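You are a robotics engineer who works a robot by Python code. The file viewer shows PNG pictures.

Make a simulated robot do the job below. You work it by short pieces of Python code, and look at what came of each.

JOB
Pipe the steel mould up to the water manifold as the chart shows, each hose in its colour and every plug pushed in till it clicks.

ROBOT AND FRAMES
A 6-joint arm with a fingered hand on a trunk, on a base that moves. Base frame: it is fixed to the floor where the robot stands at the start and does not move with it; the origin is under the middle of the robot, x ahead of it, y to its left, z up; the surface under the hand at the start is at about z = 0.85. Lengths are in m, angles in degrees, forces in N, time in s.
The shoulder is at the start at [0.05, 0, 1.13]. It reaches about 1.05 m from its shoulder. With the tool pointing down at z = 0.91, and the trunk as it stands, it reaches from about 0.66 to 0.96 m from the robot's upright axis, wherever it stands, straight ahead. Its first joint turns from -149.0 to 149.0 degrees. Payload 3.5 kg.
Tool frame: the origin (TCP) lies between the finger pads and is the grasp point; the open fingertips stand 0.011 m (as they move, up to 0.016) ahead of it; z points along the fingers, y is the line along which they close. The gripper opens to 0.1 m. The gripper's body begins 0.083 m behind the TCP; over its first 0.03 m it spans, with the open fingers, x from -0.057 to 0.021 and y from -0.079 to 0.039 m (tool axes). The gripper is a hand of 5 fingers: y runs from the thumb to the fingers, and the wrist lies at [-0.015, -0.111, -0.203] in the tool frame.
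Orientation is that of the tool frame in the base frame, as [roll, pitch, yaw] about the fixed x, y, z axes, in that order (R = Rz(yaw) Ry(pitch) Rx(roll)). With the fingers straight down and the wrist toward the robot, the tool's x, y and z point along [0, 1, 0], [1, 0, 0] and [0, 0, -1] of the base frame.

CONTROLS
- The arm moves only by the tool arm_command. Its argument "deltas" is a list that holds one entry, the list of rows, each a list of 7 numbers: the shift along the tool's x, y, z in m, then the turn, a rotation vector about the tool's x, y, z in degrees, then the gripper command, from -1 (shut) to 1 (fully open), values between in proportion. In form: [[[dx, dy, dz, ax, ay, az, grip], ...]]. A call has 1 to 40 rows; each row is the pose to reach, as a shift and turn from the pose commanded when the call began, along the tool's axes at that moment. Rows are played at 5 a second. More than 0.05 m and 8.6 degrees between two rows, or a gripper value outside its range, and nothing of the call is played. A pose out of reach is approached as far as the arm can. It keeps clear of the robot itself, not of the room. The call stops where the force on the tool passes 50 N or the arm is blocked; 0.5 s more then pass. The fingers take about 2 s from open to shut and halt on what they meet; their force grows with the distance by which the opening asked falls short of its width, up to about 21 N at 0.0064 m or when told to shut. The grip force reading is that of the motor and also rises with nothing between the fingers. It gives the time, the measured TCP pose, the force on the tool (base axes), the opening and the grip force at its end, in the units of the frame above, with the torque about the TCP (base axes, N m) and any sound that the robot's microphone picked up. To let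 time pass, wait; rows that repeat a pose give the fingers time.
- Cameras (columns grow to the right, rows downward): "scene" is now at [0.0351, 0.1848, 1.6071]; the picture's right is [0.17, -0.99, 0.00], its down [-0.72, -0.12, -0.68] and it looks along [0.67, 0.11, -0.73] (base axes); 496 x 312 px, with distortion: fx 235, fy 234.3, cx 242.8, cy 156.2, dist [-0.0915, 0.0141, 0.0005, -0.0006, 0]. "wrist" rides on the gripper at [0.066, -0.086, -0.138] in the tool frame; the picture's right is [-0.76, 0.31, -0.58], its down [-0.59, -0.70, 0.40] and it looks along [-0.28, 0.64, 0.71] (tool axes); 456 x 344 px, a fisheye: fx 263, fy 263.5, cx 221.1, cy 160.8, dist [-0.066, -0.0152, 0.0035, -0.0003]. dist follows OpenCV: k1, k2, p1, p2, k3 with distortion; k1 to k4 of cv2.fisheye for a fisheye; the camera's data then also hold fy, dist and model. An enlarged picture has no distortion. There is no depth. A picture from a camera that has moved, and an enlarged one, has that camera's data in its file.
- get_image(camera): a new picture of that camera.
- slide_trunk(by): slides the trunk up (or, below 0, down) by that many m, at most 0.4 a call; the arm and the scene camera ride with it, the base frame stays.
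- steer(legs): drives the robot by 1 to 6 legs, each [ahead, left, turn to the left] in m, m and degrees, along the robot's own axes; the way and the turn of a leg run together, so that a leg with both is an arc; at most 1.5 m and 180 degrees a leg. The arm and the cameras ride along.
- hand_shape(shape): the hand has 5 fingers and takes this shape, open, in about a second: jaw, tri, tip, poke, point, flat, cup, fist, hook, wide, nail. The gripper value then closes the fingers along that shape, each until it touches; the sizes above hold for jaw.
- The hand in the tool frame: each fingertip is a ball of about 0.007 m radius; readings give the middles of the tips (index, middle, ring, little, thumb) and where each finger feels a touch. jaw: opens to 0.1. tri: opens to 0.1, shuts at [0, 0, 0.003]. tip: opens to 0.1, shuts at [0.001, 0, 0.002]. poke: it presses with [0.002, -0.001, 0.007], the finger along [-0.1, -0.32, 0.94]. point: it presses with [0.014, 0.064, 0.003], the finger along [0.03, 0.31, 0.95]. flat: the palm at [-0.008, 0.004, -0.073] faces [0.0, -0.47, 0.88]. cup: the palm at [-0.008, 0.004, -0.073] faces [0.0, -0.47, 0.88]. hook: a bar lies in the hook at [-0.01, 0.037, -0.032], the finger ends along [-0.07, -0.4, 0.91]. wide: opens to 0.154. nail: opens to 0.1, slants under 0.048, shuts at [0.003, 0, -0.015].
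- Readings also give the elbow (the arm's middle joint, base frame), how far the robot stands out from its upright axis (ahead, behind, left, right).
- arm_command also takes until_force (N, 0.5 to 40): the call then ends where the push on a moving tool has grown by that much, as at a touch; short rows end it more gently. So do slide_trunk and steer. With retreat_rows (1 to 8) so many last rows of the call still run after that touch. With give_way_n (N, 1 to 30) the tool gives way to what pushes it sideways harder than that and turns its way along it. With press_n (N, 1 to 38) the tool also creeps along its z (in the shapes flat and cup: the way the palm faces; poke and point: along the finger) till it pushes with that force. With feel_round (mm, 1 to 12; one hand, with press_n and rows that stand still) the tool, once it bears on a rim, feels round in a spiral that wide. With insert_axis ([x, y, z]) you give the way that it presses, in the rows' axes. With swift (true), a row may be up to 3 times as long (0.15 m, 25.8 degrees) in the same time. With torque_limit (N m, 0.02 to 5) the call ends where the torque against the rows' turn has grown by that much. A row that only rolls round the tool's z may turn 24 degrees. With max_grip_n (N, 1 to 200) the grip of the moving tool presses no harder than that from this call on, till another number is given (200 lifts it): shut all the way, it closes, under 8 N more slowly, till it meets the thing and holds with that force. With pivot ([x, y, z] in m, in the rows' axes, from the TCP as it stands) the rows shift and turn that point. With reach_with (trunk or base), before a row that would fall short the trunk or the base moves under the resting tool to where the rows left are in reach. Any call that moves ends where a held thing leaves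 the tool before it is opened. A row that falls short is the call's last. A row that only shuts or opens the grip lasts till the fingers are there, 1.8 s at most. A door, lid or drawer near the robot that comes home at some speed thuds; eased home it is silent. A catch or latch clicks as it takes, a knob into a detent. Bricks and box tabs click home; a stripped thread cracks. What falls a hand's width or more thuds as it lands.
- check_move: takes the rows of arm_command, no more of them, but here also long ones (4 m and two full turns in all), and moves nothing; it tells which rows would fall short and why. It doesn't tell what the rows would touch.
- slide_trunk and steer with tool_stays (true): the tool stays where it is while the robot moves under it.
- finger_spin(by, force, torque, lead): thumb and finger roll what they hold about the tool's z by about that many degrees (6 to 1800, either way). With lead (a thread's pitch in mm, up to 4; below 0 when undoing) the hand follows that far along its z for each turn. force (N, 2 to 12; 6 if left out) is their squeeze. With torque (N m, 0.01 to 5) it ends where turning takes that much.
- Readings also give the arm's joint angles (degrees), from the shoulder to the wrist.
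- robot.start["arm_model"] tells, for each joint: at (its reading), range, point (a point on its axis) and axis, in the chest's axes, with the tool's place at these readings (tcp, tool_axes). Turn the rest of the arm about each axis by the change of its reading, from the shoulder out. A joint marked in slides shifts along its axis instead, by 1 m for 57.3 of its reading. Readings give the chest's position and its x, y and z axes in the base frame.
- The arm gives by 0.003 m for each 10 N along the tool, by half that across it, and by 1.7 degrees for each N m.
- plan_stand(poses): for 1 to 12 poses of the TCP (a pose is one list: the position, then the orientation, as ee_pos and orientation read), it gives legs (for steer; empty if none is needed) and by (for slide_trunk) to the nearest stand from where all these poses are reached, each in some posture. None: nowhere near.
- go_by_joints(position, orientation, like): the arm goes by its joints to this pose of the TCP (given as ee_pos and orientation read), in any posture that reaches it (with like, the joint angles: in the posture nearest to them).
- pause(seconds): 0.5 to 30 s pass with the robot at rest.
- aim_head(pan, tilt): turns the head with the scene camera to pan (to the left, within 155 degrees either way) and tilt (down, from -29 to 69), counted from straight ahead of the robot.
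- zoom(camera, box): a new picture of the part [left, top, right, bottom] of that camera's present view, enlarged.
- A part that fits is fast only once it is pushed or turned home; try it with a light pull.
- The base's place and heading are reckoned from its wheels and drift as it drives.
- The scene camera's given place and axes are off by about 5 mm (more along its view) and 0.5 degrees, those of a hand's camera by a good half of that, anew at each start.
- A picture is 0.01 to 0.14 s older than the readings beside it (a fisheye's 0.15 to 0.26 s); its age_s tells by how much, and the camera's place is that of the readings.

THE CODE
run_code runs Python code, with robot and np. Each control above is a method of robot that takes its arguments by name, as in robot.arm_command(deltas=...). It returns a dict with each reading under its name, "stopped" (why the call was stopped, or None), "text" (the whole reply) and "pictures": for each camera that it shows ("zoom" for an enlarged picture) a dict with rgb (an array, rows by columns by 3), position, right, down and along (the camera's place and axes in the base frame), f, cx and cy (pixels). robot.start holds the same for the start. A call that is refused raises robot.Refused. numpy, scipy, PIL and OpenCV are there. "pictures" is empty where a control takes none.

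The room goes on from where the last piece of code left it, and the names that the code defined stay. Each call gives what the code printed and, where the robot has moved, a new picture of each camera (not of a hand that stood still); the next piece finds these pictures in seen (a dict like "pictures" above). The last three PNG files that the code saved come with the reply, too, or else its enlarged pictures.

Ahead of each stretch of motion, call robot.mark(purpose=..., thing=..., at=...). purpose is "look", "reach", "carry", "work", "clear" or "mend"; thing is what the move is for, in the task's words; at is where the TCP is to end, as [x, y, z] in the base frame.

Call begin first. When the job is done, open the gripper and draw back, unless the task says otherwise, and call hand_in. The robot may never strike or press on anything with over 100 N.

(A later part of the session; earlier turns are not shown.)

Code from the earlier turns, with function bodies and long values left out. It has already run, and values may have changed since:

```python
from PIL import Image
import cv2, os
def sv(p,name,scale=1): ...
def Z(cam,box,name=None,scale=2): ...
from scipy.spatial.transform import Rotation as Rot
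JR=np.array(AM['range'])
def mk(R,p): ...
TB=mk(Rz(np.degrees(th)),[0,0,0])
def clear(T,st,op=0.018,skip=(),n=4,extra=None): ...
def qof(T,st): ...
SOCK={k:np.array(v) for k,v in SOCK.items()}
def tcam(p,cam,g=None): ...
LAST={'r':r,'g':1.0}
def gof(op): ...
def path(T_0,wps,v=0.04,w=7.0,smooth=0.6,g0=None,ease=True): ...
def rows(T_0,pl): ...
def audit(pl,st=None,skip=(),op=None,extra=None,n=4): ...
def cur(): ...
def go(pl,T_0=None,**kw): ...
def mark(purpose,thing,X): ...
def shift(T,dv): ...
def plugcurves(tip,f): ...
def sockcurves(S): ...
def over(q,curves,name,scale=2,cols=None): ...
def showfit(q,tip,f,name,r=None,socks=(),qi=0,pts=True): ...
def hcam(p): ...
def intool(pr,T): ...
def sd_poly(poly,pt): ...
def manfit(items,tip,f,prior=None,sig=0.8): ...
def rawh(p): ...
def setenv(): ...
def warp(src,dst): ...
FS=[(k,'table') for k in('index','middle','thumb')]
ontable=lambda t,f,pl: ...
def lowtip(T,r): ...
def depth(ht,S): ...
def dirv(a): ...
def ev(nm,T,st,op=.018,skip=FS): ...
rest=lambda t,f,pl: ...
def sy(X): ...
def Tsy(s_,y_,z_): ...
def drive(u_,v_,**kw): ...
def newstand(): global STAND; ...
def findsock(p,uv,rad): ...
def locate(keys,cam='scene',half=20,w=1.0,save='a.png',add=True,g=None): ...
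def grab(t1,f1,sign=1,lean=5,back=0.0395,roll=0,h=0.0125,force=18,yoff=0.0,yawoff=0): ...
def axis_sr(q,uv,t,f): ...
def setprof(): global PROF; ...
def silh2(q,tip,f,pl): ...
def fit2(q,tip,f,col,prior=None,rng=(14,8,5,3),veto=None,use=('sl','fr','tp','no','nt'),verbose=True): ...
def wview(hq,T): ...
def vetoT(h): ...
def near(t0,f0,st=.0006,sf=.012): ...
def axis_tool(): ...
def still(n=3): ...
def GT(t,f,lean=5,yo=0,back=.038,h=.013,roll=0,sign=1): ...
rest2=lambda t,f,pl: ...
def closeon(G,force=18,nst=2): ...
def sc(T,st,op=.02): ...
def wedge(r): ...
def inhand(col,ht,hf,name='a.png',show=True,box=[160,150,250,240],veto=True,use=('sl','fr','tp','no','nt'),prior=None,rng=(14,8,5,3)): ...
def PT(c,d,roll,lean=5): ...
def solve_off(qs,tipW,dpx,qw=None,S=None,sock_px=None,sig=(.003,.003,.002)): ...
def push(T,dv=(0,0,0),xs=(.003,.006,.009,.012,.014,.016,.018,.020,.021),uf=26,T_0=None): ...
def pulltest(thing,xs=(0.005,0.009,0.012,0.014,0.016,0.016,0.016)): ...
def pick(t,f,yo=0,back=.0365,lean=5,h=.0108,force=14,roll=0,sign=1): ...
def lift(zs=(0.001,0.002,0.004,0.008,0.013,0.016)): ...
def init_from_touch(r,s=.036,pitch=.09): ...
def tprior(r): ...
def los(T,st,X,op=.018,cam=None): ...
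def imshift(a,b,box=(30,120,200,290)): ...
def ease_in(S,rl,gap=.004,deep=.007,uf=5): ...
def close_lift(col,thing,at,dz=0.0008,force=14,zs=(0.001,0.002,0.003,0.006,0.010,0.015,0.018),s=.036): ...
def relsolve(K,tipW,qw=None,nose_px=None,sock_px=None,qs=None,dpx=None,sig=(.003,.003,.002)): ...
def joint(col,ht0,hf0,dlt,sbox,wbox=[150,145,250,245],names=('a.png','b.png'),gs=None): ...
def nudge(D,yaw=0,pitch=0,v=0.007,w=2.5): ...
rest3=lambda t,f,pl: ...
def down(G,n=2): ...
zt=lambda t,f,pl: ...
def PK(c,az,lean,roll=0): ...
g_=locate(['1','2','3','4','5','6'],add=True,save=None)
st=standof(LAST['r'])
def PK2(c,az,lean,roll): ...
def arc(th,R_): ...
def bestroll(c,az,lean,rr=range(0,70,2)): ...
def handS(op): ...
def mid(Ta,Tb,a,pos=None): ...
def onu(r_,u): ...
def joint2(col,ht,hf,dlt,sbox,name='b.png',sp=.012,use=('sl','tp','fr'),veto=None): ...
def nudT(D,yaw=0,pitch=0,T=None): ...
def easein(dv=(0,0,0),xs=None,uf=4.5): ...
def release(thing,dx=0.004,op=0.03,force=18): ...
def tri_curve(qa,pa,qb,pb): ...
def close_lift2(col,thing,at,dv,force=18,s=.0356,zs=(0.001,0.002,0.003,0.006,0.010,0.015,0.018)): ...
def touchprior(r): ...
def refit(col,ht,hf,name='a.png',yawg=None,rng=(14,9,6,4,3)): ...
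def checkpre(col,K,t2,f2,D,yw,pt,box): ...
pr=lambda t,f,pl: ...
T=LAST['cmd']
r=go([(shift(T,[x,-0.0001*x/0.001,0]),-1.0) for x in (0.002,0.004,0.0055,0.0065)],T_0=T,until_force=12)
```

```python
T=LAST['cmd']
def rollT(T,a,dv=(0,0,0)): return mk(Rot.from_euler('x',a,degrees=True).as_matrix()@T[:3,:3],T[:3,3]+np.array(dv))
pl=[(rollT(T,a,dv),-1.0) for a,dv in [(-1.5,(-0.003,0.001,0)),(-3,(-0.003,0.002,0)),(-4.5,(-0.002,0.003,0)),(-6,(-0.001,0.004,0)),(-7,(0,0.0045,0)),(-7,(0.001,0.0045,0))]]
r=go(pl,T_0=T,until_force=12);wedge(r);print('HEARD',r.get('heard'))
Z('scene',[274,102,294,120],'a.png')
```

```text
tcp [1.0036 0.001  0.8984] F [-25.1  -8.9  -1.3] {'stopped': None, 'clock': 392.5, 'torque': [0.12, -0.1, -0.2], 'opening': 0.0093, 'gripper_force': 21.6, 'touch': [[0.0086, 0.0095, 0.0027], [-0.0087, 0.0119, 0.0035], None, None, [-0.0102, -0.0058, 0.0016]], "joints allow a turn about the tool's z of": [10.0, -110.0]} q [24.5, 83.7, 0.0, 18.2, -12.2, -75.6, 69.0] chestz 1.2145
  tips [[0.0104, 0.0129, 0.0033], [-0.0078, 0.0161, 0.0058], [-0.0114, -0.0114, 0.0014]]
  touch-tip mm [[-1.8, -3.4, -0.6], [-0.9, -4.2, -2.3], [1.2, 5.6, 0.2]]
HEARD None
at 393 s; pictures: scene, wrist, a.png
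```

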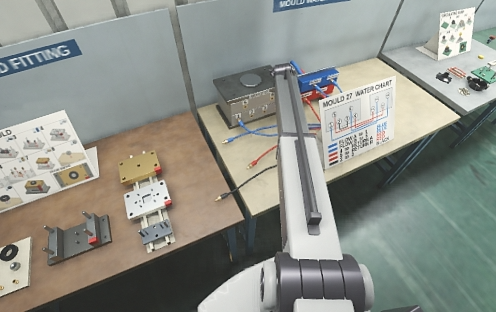

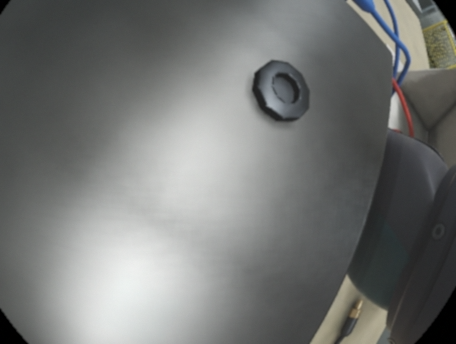

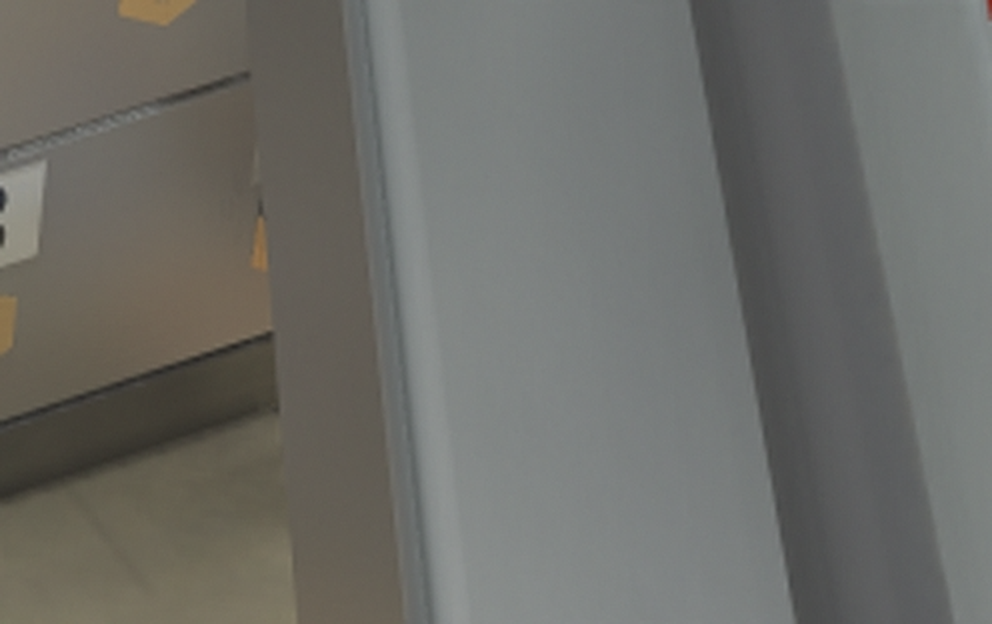

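```python
T=LAST['cmd']
pl=[(rollT(T,0,dv),-1.0) for dv in [(0.002,-0.001,0),(0.004,-0.0018,0),(0.0055,-0.002,0),(0.007,-0.002,0)]]
print(robot.check_move(deltas=[rows(T,pl)])['text'][:400])
r=go(pl,T_0=T,until_force=12);wedge(r);print('HEARD',r.get('heard'))
```

```text
every row is in reach
fingertips at the last pose, as now bent (base frame): [[1.031, 0.061, 0.89], [1.013, 0.059, 0.887], [0.995, 0.068, 0.955], [0.985, 0.063, 0.961], [1.01, 0.082, 0.901]]
tcp [1.0031 0.0009 0.8982] F [-12.   -3.6  -0.2] {'stopped': "stopped in row 4: the force on the tool changed by as much as was asked; the commanded pose now lies on the row's line, as far along as the tool got", 'clock': 393.8, 'torque': [0.02, -0.08, -0.14], 'opening': 0.0089, 'gripper_force': 21.1, 'touch': [[0.0102, 0.0088, 0.003], [-0.0084, 0.0106, 0.0051], None, None, [-0.0108, -0.0061, 0.0013]], "joints allow a turn about the tool's z of": [10.0, -110.0], 'stopped in row 4': "the force on the tool changed by as much as was asked; the commanded pose now lies on the row's line, as far along as the tool got"} q [24.6, 83.7, 0.0, 18.1, -12.3, -75.6, 69.2] chestz 1.2143
  tips [[0.0104, 0.0129, 0.0033], [-0.0078, 0.0161, 0.0058], [-0.0114, -0.0114, 0.0014]]
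  touch-tip mm [[-0.2, -4.1, -0.3], [-0.6, -5.5, -0.7], [0.6, 5.3, -0.1]]
HEARD None
at 394 s; pictures: scene, wrist
```

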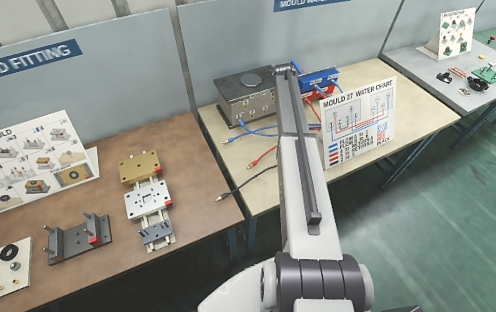

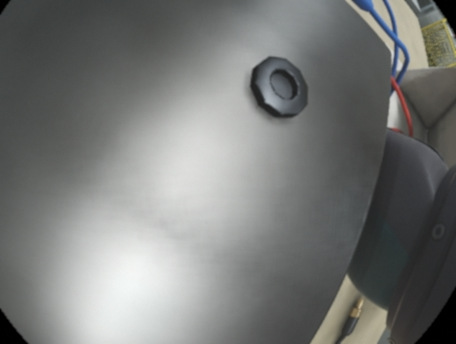

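```python
T=cur();mark('mend','red plug in port 4',T[:3,3]-[0.008,0,0])
pl=[(rollT(T,a,dv),-1.0) for a,dv in [(0,(-0.004,-0.001,0)),(2,(-0.007,-0.002,0)),(5,(-0.008,-0.002,0)),(8,(-0.008,-0.002,0)),(10,(-0.008,-0.002,0)),(10,(-0.008,-0.002,0)),(10,(-0.008,-0.002,0))]]
r=go(pl,T_0=T);wedge(r);print('HEARD',r.get('heard'))
ps=Z('scene',[279,107,289,117],'a.png');qs=tcam(ps,'s',g_)
```

```text
tcp [0.9996 0.0008 0.898 ] F [ 5.5 -2.6 -0.8] {'stopped': None, 'clock': 395.3, 'mean force': [4.68, -2.58, 0.0], 'torque': [-0.02, -0.02, -0.05], 'opening': 0.0086, 'gripper_force': 20.6, 'touch': [[0.0097, 0.01, 0.0022], [-0.0079, 0.0103, 0.0034], None, None, [-0.0085, -0.0061, 0.0016]], "joints allow a turn about the tool's z of": [0.0, -100.0]} q [27.3, 83.9, 0.0, 19.0, -2.9, -79.6, 64.2] chestz 1.2147
  tips [[0.0102, 0.0138, 0.004], [-0.0073, 0.0159, 0.0049], [-0.0092, -0.0108, 0.0013]]
  touch-tip mm [[-0.5, -3.8, -1.8], [-0.6, -5.6, -1.5], [0.7, 4.7, 0.3]]
HEARD None
at 395 s; pictures: scene, wrist, a.png
```

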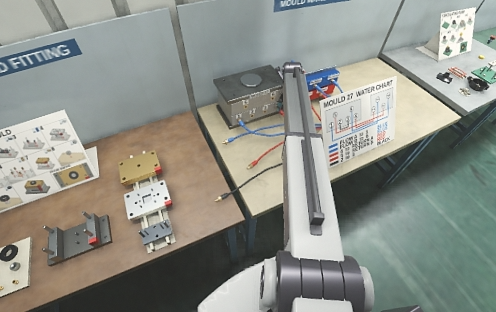

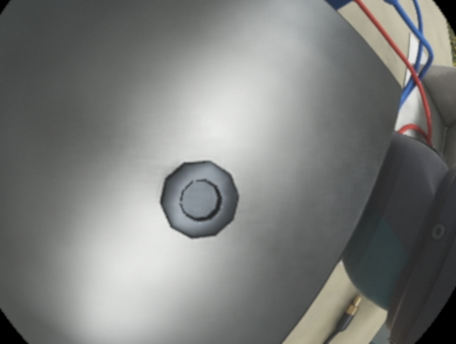

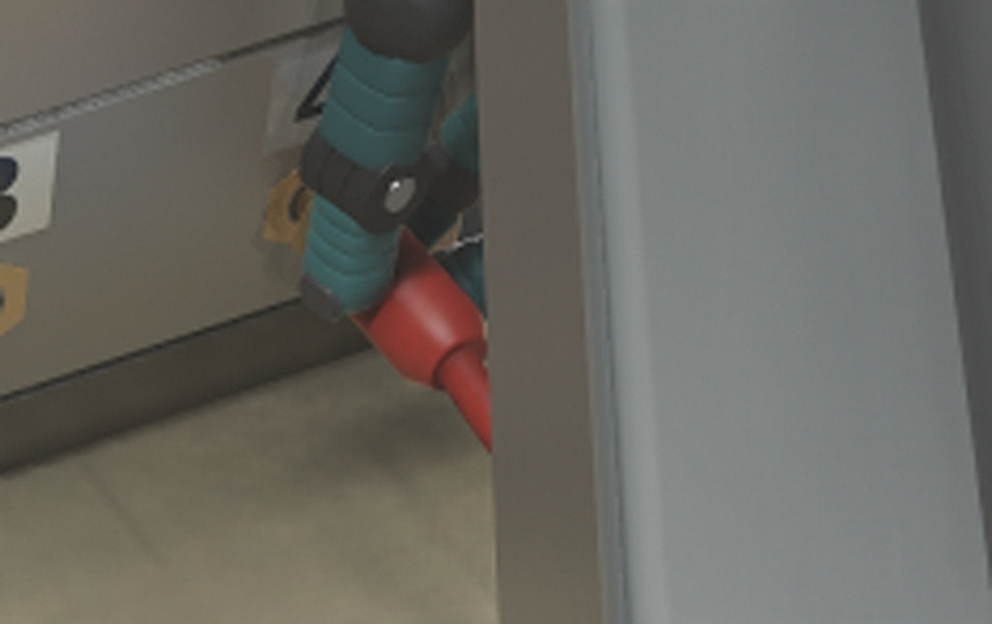

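```python
S=SOCK['4']
cv=sockcurves(S);cols=[(255,255,0)]*2
for dp,c_ in ((0.0135,(0,255,0)),(0.009,(0,255,255))):
    cc=plugcurves(S+[dp,0,0],np.array([1.,0,0]));cv+=cc[-2:];cols+=[c_]*2
over(qs,cv,'a.png',cols=cols)
pr=lambda t,f,pl:[((t-f*(t[0]-S[0]-.003)/f[0])-S)[1]/.0003,((t-f*(t[0]-S[0]-.003)/f[0])-S)[2]/.0003,f[1]/.1,f[2]/.05]
t3,f3=fit2(qs,S+[0.009,0,0],np.array([1.,0.03,0]),'red',prior=pr,use=('sl','tp'),rng=(10,6,4,3),veto=[(478,0),(992,0),(992,624),(490,624),(484,400)]);print(t3-S);showfit(qs,t3,f3,'b.png',socks=['4'])
im=cv2.resize(ps['rgb'][60:170,110:250],None,fx=7,fy=7,interpolation=cv2.INTER_CUBIC);Image.fromarray(np.clip(im*1.6,0,255).astype(np.uint8)).save('c.png')
```

```text
edges 35 rms 0.41 prior [-0.3  0.2  0.2  0. ] tip [1.0254 0.0041 0.8954] dir [0.9997 0.0224 0.    ] ctr [0.9874 0.0032 0.8953]
[ 0.0061 -0.      0.0001]
at 395 s; pictures: a.png, b.png, c.png
```

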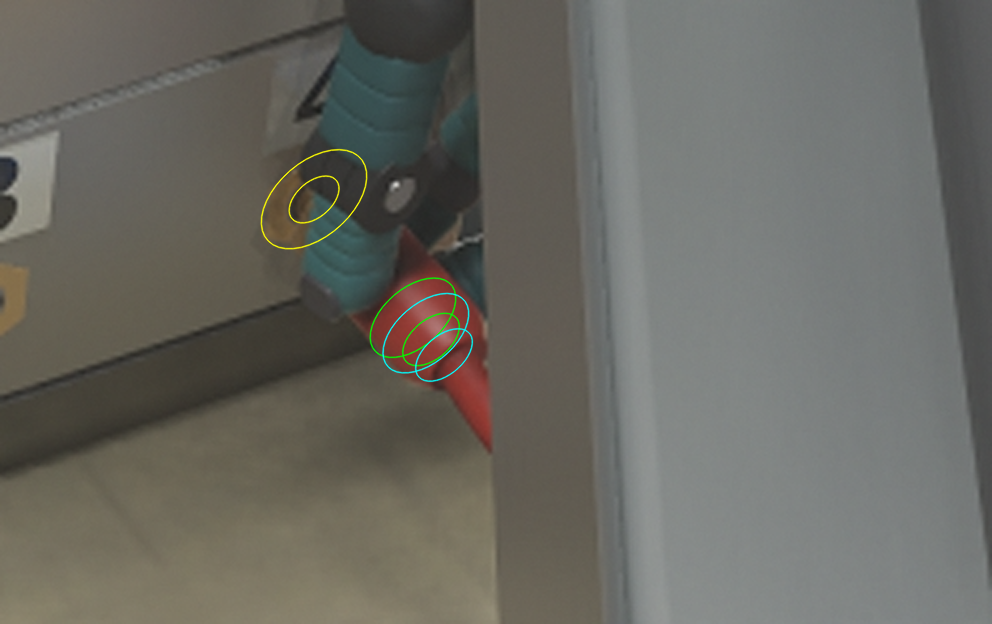

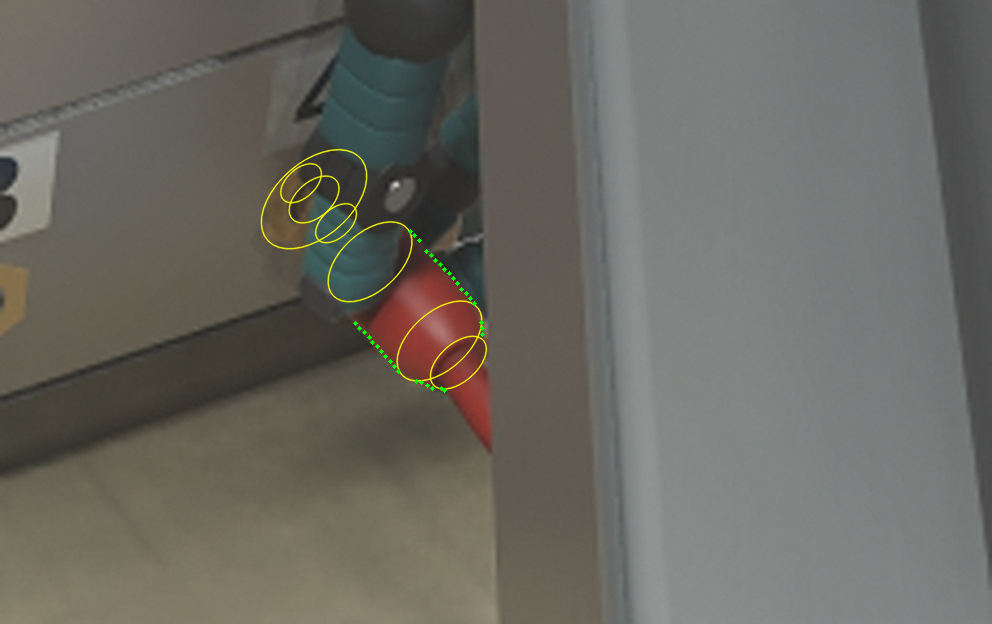

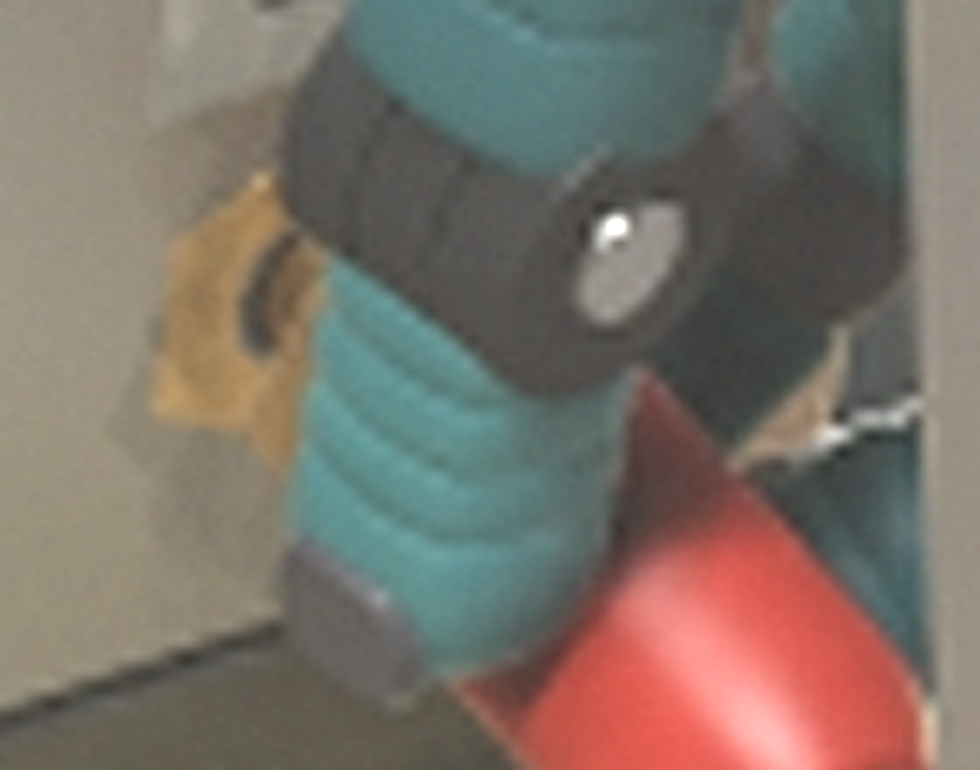

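```python
T=LAST['cmd'];Tc=cur();print(T[:3,3],Tc[:3,3])
g=gof(0.026);mark('mend','red plug in port 4',[0.9825,0.0005,0.898])
r=go([(shift(T,[0.003,0,0]),-1.0),(shift(T,[0.003,0,0]),g),(shift(T,[0.003,0,0]),g)],T_0=T);wedge(r)
Z('scene',[279,107,289,117],'a.png')
T=cur();G=mk(T[:3,:3],np.array([0.9825,0.0005,0.898]))
r=go(path(T,[(G,g,0.008)]));wedge(r)
ps=Z('scene',[279,107,289,117]);qs=tcam(ps,'s',g_)
t3,f3=fit2(qs,t3,f3,'red',prior=pr,use=('sl','tp'),rng=(10,6,4,3),veto=[(500,0),(992,0),(992,624),(510,624),(504,400)]);print(t3-S);showfit(qs,t3,f3,'b.png',socks=['4']);sv(ps,'c.png',2)
```

```text
[ 0.9951 -0.0011  0.8982] [0.9996 0.0008 0.898 ]
tcp [0.9994 0.0014 0.8979] F [ 0.8 -0.2  1. ] {'stopped': None, 'clock': 397.2, 'mean force': [0.13, 0.22, -0.24], 'torque': [0.02, -0.01, 0.02], 'opening': 0.0261, 'gripper_force': 0.1, "joints allow a turn about the tool's z of": [0.0, -100.0]} q [27.2, 83.9, 0.0, 19.0, -2.9, -79.8, 64.1] chestz 1.2143
  tips [[0.0094, 0.0194, 0.0036], [-0.0073, 0.0212, 0.0042], [-0.0013, -0.0209, 0.0031]]
  touch-tip mm [None, None, None]
tcp [0.984  0.0001 0.8978] F [-0.9  0.   0.5] {'stopped': None, 'clock': 398.7, 'torque': [-0.02, 0.0, 0.0], 'opening': 0.026, 'gripper_force': 0.1, "joints allow a turn about the tool's z of": [10.0, -100.0]} q [27.9, 83.8, 0.0, 18.2, -2.8, -79.6, 63.4] chestz 1.2143
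  tips [[0.0094, 0.0194, 0.0036], [-0.0073, 0.0212, 0.0042], [-0.0006, -0.0212, 0.0029]]
  touch-tip mm [None, None, None]
edges 28 rms 0.29 prior [ 0.3 -0.2  0.3 -0.1] tip [1.0244 0.0043 0.8952] dir [ 0.9995  0.0313 -0.0064] ctr [0.9864 0.0031 0.8955]
[ 0.005   0.0002 -0.0001]
at 399 s; pictures: scene, wrist, a.png, b.png, c.png
```

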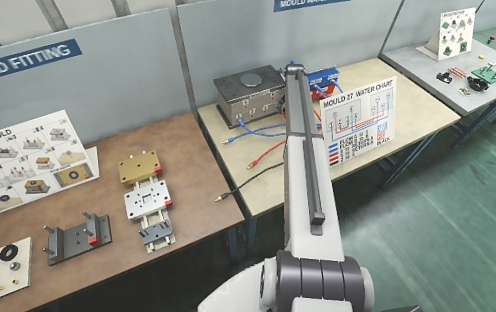

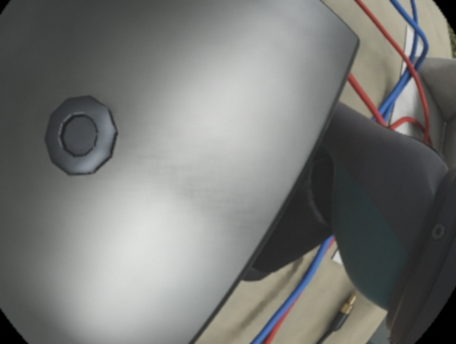

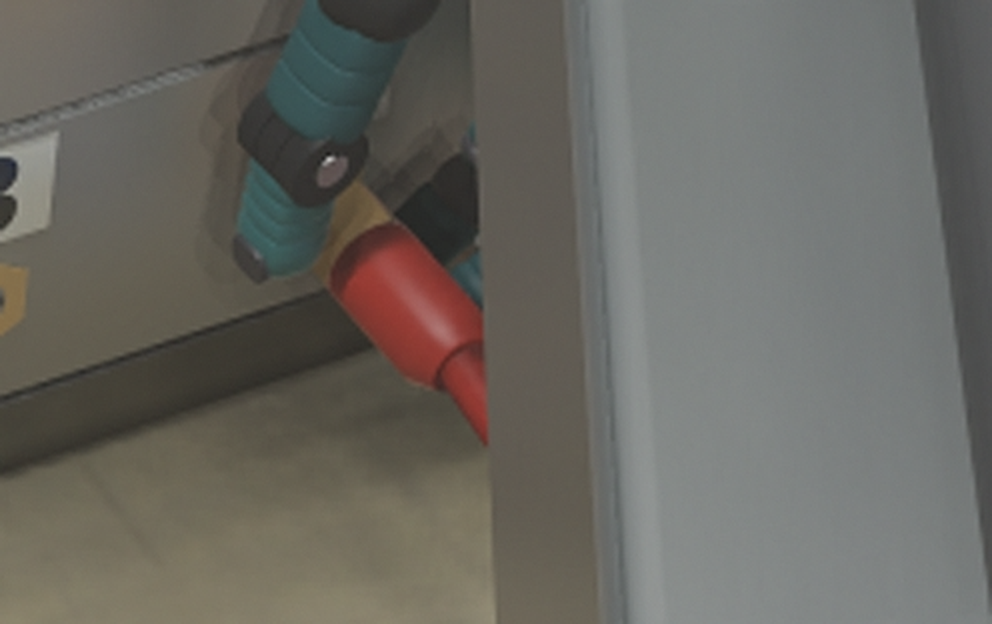

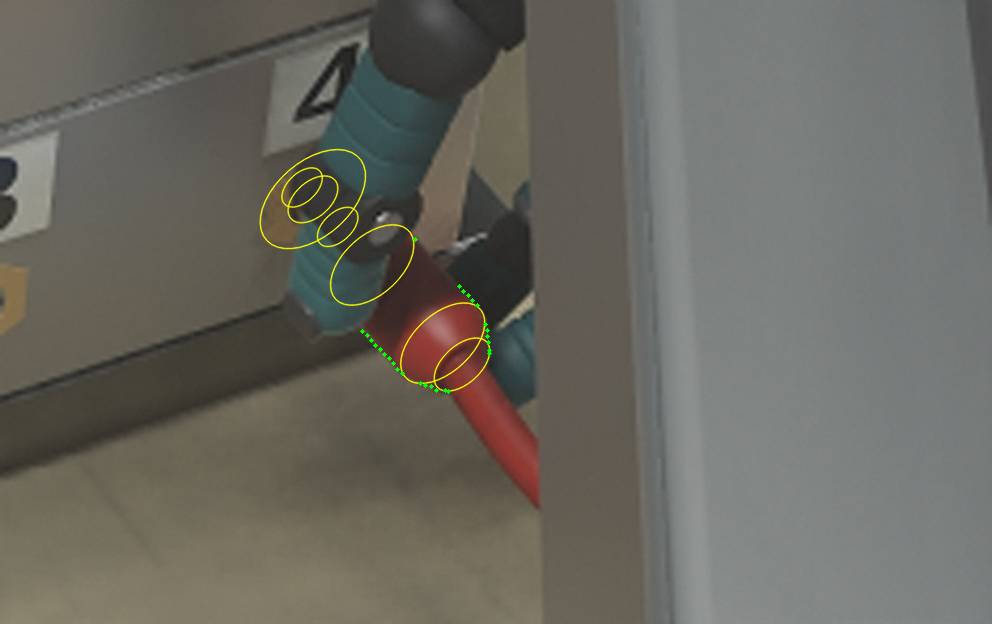

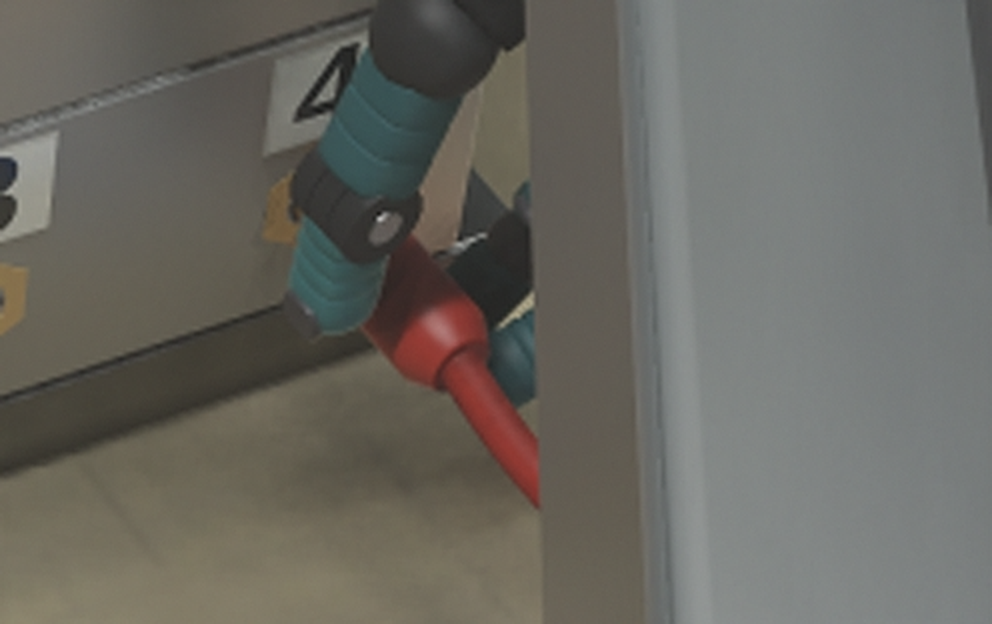

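```python
T=LAST['cmd'];G=shift(T,[-0.0015,0,0])
r=go([(G,gof(0.026))]+[(G,-1.0)]*3,T_0=T,max_grip_n=200);wedge(r)
ps=Z('scene',[279,107,289,117]);qs=tcam(ps,'s',g_)
t3,f3=fit2(qs,t3,f3,'red',prior=pr,use=('sl','tp'),rng=(10,6,4,3),veto=[(500,0),(992,0),(992,624),(510,624),(504,400)]);print(t3-S);showfit(qs,t3,f3,'b.png',socks=['4'])
```

```text
tcp [0.9817 0.0006 0.8967] F [-1.7 -2.2  0.6] {'stopped': None, 'clock': 400.9, 'mean force': [-1.02, -1.77, -0.31], 'torque': [0.01, 0.08, -0.05], 'opening': 0.0124, 'gripper_force': 21.0, 'touch': [[0.009, 0.0103, 0.0027], [-0.0068, 0.0101, 0.0031], None, None, [0.0001, -0.0073, 0.0015]], "joints allow a turn about the tool's z of": [10.0, -100.0]} q [28.0, 83.7, 0.0, 18.2, -2.9, -79.7, 63.5] chestz 1.2143
  tips [[0.0094, 0.0135, 0.0049], [-0.0082, 0.0153, 0.0023], [-0.0002, -0.0124, 0.0016]]
  touch-tip mm [[-0.4, -3.2, -2.2], [1.4, -5.2, 0.8], [0.3, 5.1, -0.1]]
edges 20 rms 0.22 prior [-0.   0.   0.4  0. ] tip [1.0255 0.0042 0.8953] dir [0.9993 0.0366 0.001 ] ctr [0.9876 0.0028 0.8953]
[0.0062 0.0001 0.    ]
at 401 s; pictures: scene, wrist, b.png
```

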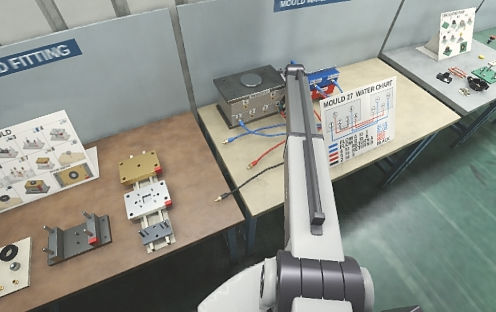

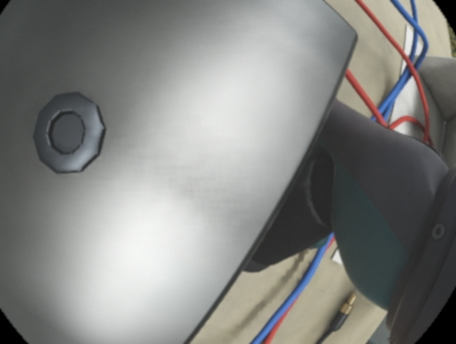

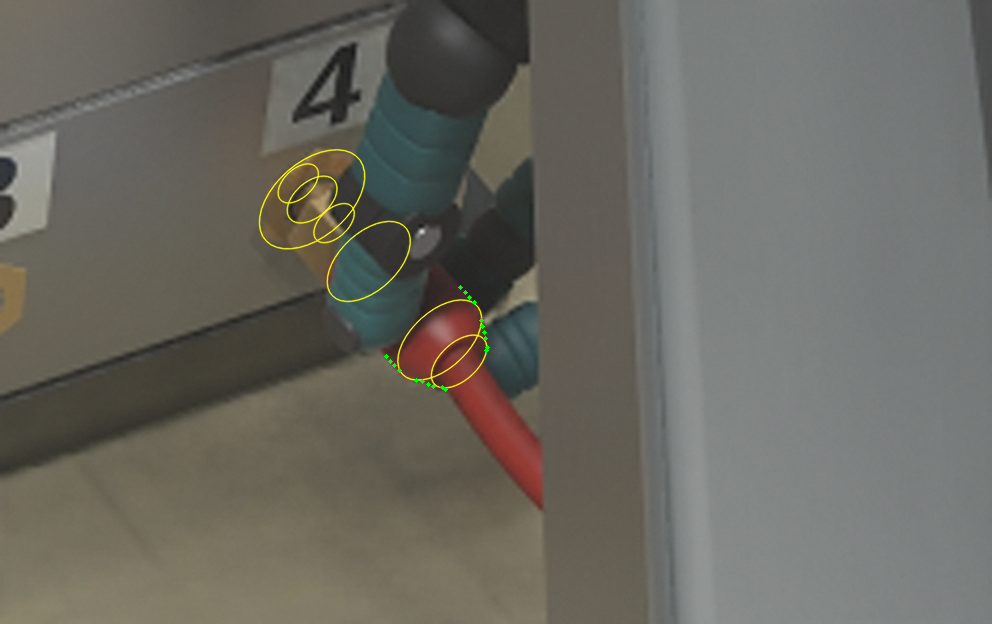

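```python
T=LAST['cmd'];mark('work','push red plug into port 4',T[:3,3]+[0.016,0,0])
xs=(.003,.006,.009,.012,.014,.016,.018)
pl=[(rollT(T,-3*x/.018,(x,0.001*x/.018,0)),-1.0) for x in xs]
r=go(pl,T_0=T,until_force=26);wedge(r);print('HEARD',r.get('heard'))
ps=Z('scene',[279,107,289,117],'a.png')
```

```text
tcp [ 0.9933 -0.0012  0.898 ] F [-20.5  -1.6   0.5] {'stopped': None, 'clock': 402.8, 'torque': [-0.01, 0.15, -0.19], 'opening': 0.0109, 'gripper_force': 21.2, 'touch': [[0.008, 0.007, 0.0021], [-0.0089, 0.0116, 0.0031], None, None, [-0.0091, -0.0067, 0.0023]], "joints allow a turn about the tool's z of": [0.0, -100.0]} q [26.8, 83.8, 0.0, 18.7, -5.6, -78.9, 65.0] chestz 1.2143
  tips [[0.0083, 0.0139, 0.0034], [-0.0082, 0.0153, 0.0023], [-0.01, -0.0117, 0.0006]]
  touch-tip mm [[-0.3, -6.9, -1.3], [-0.7, -3.7, 0.8], [0.9, 5.0, 1.7]]
HEARD None
at 403 s; pictures: scene, wrist, a.png
```

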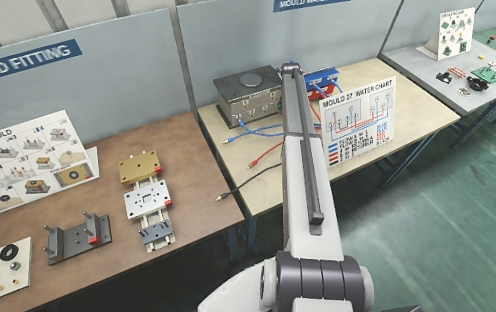

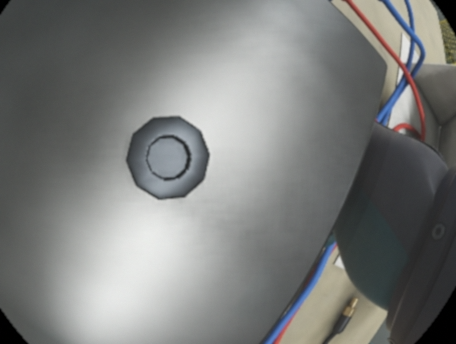

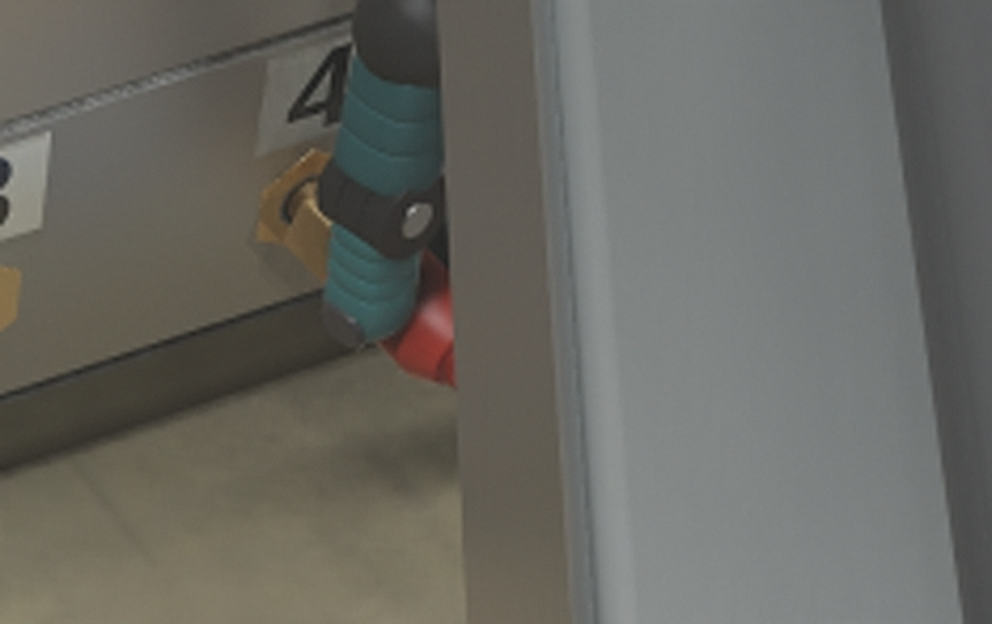

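```python
T=LAST['cmd'];ey=-T[:3,1]
pl=[(shift(T,ey*a+[x,0,0]),-1.0) for a,x in [(0.0012,0),(0.0024,0),(0.0035,0.001),(0.004,0.002),(0.004,0.003)]]
r=go(pl,T_0=T,until_force=14);wedge(r);print('HEARD',r.get('heard'))
ps=Z('scene',[279,107,289,117],'a.png')
```

```text
tcp [0.9965 0.0006 0.8987] F [-16.1  -7.1  -2.9] {'stopped': None, 'clock': 403.9, 'torque': [-0.06, 0.14, -0.16], 'opening': 0.011, 'gripper_force': 21.1, 'touch': [[0.0082, 0.0106, 0.0027], [-0.0075, 0.0119, 0.0023], None, None, [-0.0078, -0.0071, 0.002]], "joints allow a turn about the tool's z of": [0.0, -100.0], 'heard': 'snap'} q [26.4, 83.9, 0.0, 18.7, -6.1, -78.9, 65.7] chestz 1.2157
  tips [[0.0082, 0.0127, 0.0035], [-0.0082, 0.0153, 0.0023], [-0.0086, -0.0124, 0.0007]]
  touch-tip mm [[0.0, -2.1, -0.8], [0.7, -3.4, 0.0], [0.8, 5.3, 1.3]]
HEARD snap
at 404 s; pictures: scene, wrist, a.png
```

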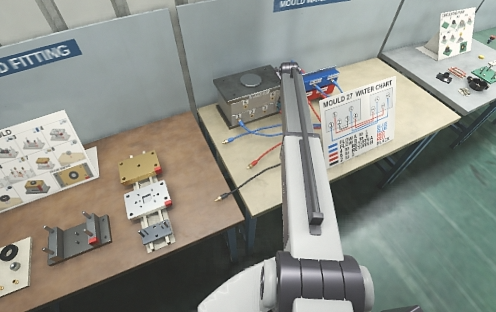

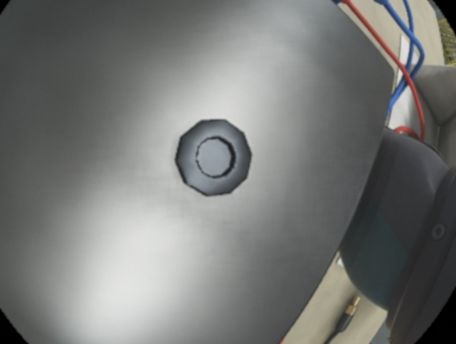

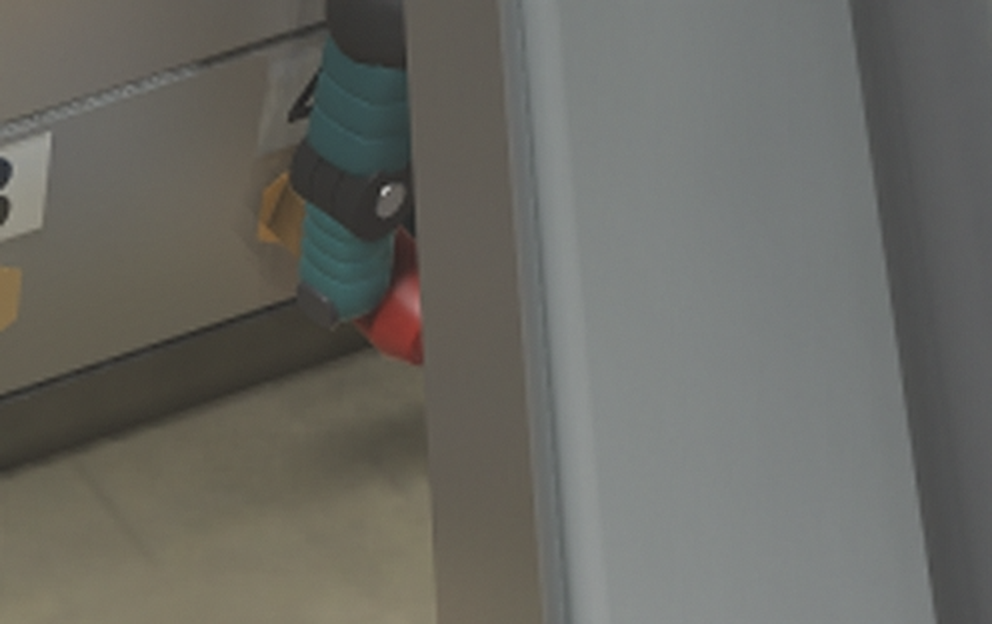

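```python
def pulltest2(thing,lat,xs=(0.005,0.009,0.012,0.014,0.015,0.015,0.015)):
    T=LAST['cmd'];ey=T[:3,1];mark('work','light pull on '+thing,T[:3,3]-[xs[-1],0,0])
    r=go([(shift(T,np.array([-x,0,0])+ey*lat*min(1,x/.012)),-1.0) for x in xs],T_0=T);print('PULL',(TB[:3,:3].T@np.array(r['mean force'])).round(1));return r
r=pulltest2('red plug in port 4',0.005)
ps=Z('scene',[279,107,289,117],'a.png')
ps=Z('scene',[190,100,340,220],'b.png')
```

```text
tcp [0.9927 0.0009 0.8973] F [9.9 0.1 1.6] {'stopped': None, 'clock': 405.7, 'mean force': [9.38, 0.31, 1.01], 'torque': [-0.08, -0.03, -0.03], 'opening': 0.011, 'gripper_force': 20.9, 'touch': [[0.0091, 0.0102, 0.0029], [-0.0087, 0.0113, 0.0029], None, None, [-0.003, -0.0081, 0.0011]], "joints allow a turn about the tool's z of": [10.0, -100.0]} q [26.8, 83.8, 0.0, 18.3, -5.6, -78.0, 64.9] chestz 1.2134
  tips [[0.0098, 0.0133, 0.0039], [-0.0069, 0.0158, 0.0026], [-0.0045, -0.0123, 0.0017]]
PULL [ 9.4 -0.2  1. ]
at 406 s; pictures: scene, wrist, a.png, b.png
```

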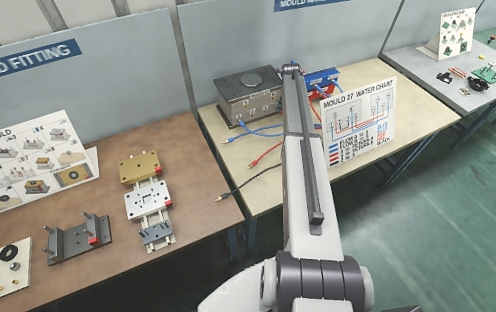

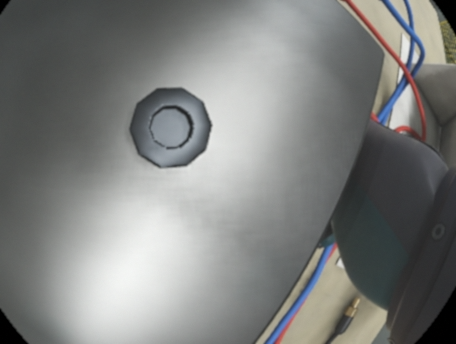

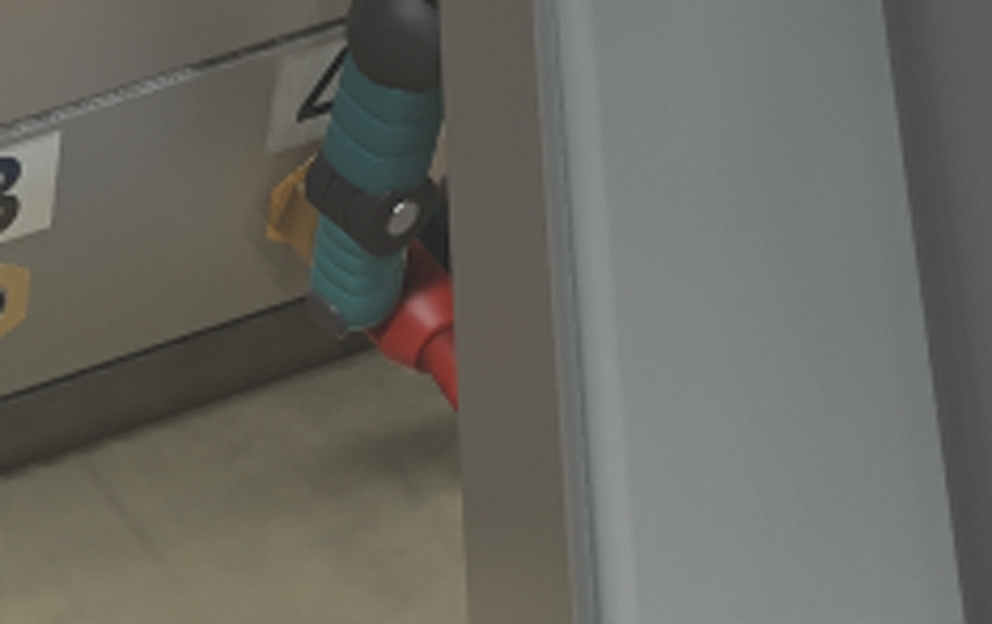

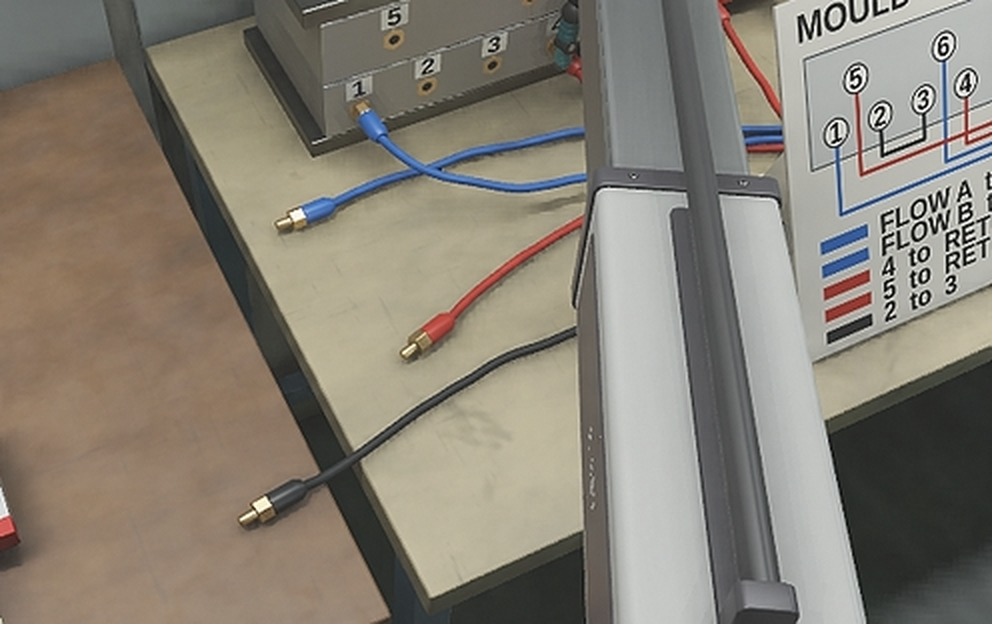

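```python
p=Z('wrist',[300,260,400,344]);q=wview(hcam(p),cur());sv(p,'a.png',2)
fK=dirv(-86);tK=np.array([0.742,0.056,0.86])+fK*0.038
over(q,plugcurves(tK,fK),'a.png')
for lean in (5,8):
    G=GT(tK,fK,lean=lean,back=.0355,h=.0095);print(qof(G,st).round(0),clear(G,st,op=.03,skip=FS,n=5))
    H=shift(G,[0,0,0.035]);print(qof(H,st).round(0),clear(H,st,op=.03,skip=FS,n=5))
print(JR)
```

```text
[  25.   77.    0.   11.  -23. -106.  149.] [(0.0339, 'ring', 'table'), (0.044, 'index', 'foot'), (0.0451, 'little', 'table'), (0.0509, 'index', 'chart'), (0.0549, 'palm', 'chart')]
[  25.   80.    0.   10.  -24. -109.  148.] [(0.0444, 'index', 'chart'), (0.0494, 'palm', 'chart'), (0.057, 'index', 'foot'), (0.0634, 'wrist', 'chart'), (0.0635, 'middle', 'chart')]
[  24.   76.    0.   10.  -25. -105.  151.] [(0.0323, 'ring', 'table'), (0.0425, 'little', 'table'), (0.0439, 'index', 'foot'), (0.0542, 'index', 'chart'), (0.055, 'thumb', 'foot')]
[  24.   79.    0.   10.  -25. -107.  150.] [(0.0482, 'index', 'chart'), (0.0543, 'palm', 'chart'), (0.0572, 'index', 'foot'), (0.0634, 'cam', 'chart'), (0.0656, 'middle', 'chart')]
[[-147.  147.]
 [  38.  138.]
 [   0.    0.]
 [   0.   19.]
 [-164.  164.]
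 [-115.  115.]
 [-172.  172.]]
at 406 s; pictures: a.png
```

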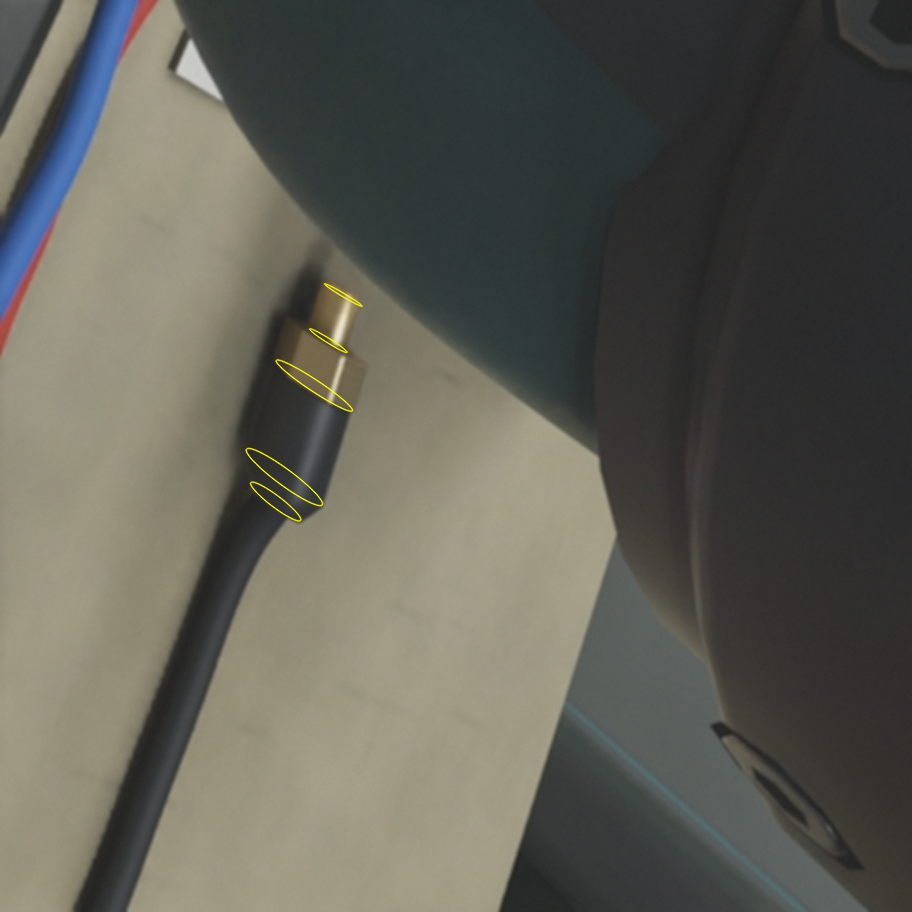

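```python
tK,fK=fit2(q,tK,fK,'black',prior=rest2,rng=(14,8,5,3));showfit(q,tK,fK,'a.png')
r=release('red plug in port 4')
T=cur();G=GT(tK,fK,lean=5,back=.0355,h=.0095);H=shift(G,[0,0,0.035]);g=gof(0.03)
W1=shift(T,-T[:3,2]*0.03-[0.014,0,0]);W2=mid(W1,H,0.3,[0.92,0.05,0.94]);W3=mid(W1,H,0.8,[0.80,0.08,0.93])
pl=path(T,[(W1,g,0.015),(W2,g,0.03),(W3,g,0.035),(H,g,0.025)]);audit(pl,skip=FS,n=8)
```

```text
edges 99 rms 2.04 prior [ 0.5 -0.3] tip [0.7463 0.0184 0.8597] dir [ 0.0005 -0.9994 -0.0359] ctr [0.7463 0.0564 0.861 ]
tcp [0.9924 0.0008 0.8972] F [-0.3  0.9  0.5] {'stopped': None, 'clock': 407.7, 'mean force': [0.09, 0.13, -0.2], 'torque': [0.04, 0.01, 0.01], 'opening': 0.0303, 'gripper_force': 0.1, "joints allow a turn about the tool's z of": [10.0, -100.0]} q [26.8, 83.8, 0.0, 18.4, -5.6, -78.2, 64.9] chestz 1.2143
  tips [[0.0087, 0.0223, 0.0038], [-0.0079, 0.0219, 0.0036], [0.0001, -0.023, 0.0035]]
18 rows; clear [(0.0145, 0, ('index', 'mould')), (0.0153, 0, ('thumb', 'mould')), (0.0158, 0, ('palm', 'mould')), (0.0171, 0, ('fore', 'mould')), (0.0276, 0, ('cam', 'mould')), (0.0324, 0, ('middle', 'mould')), (0.0472, 17, ('index', 'chart')), (0.0515, 17, ('palm', 'chart'))]
 qmin [  21.   80.    0.   11.  -22. -110.   64.] qmax [ 28.  86.   0.  18.  -5. -78. 151.] maxstep [1. 1. 0. 1. 3. 3. 8.]
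at 408 s; pictures: scene, wrist, a.png
```

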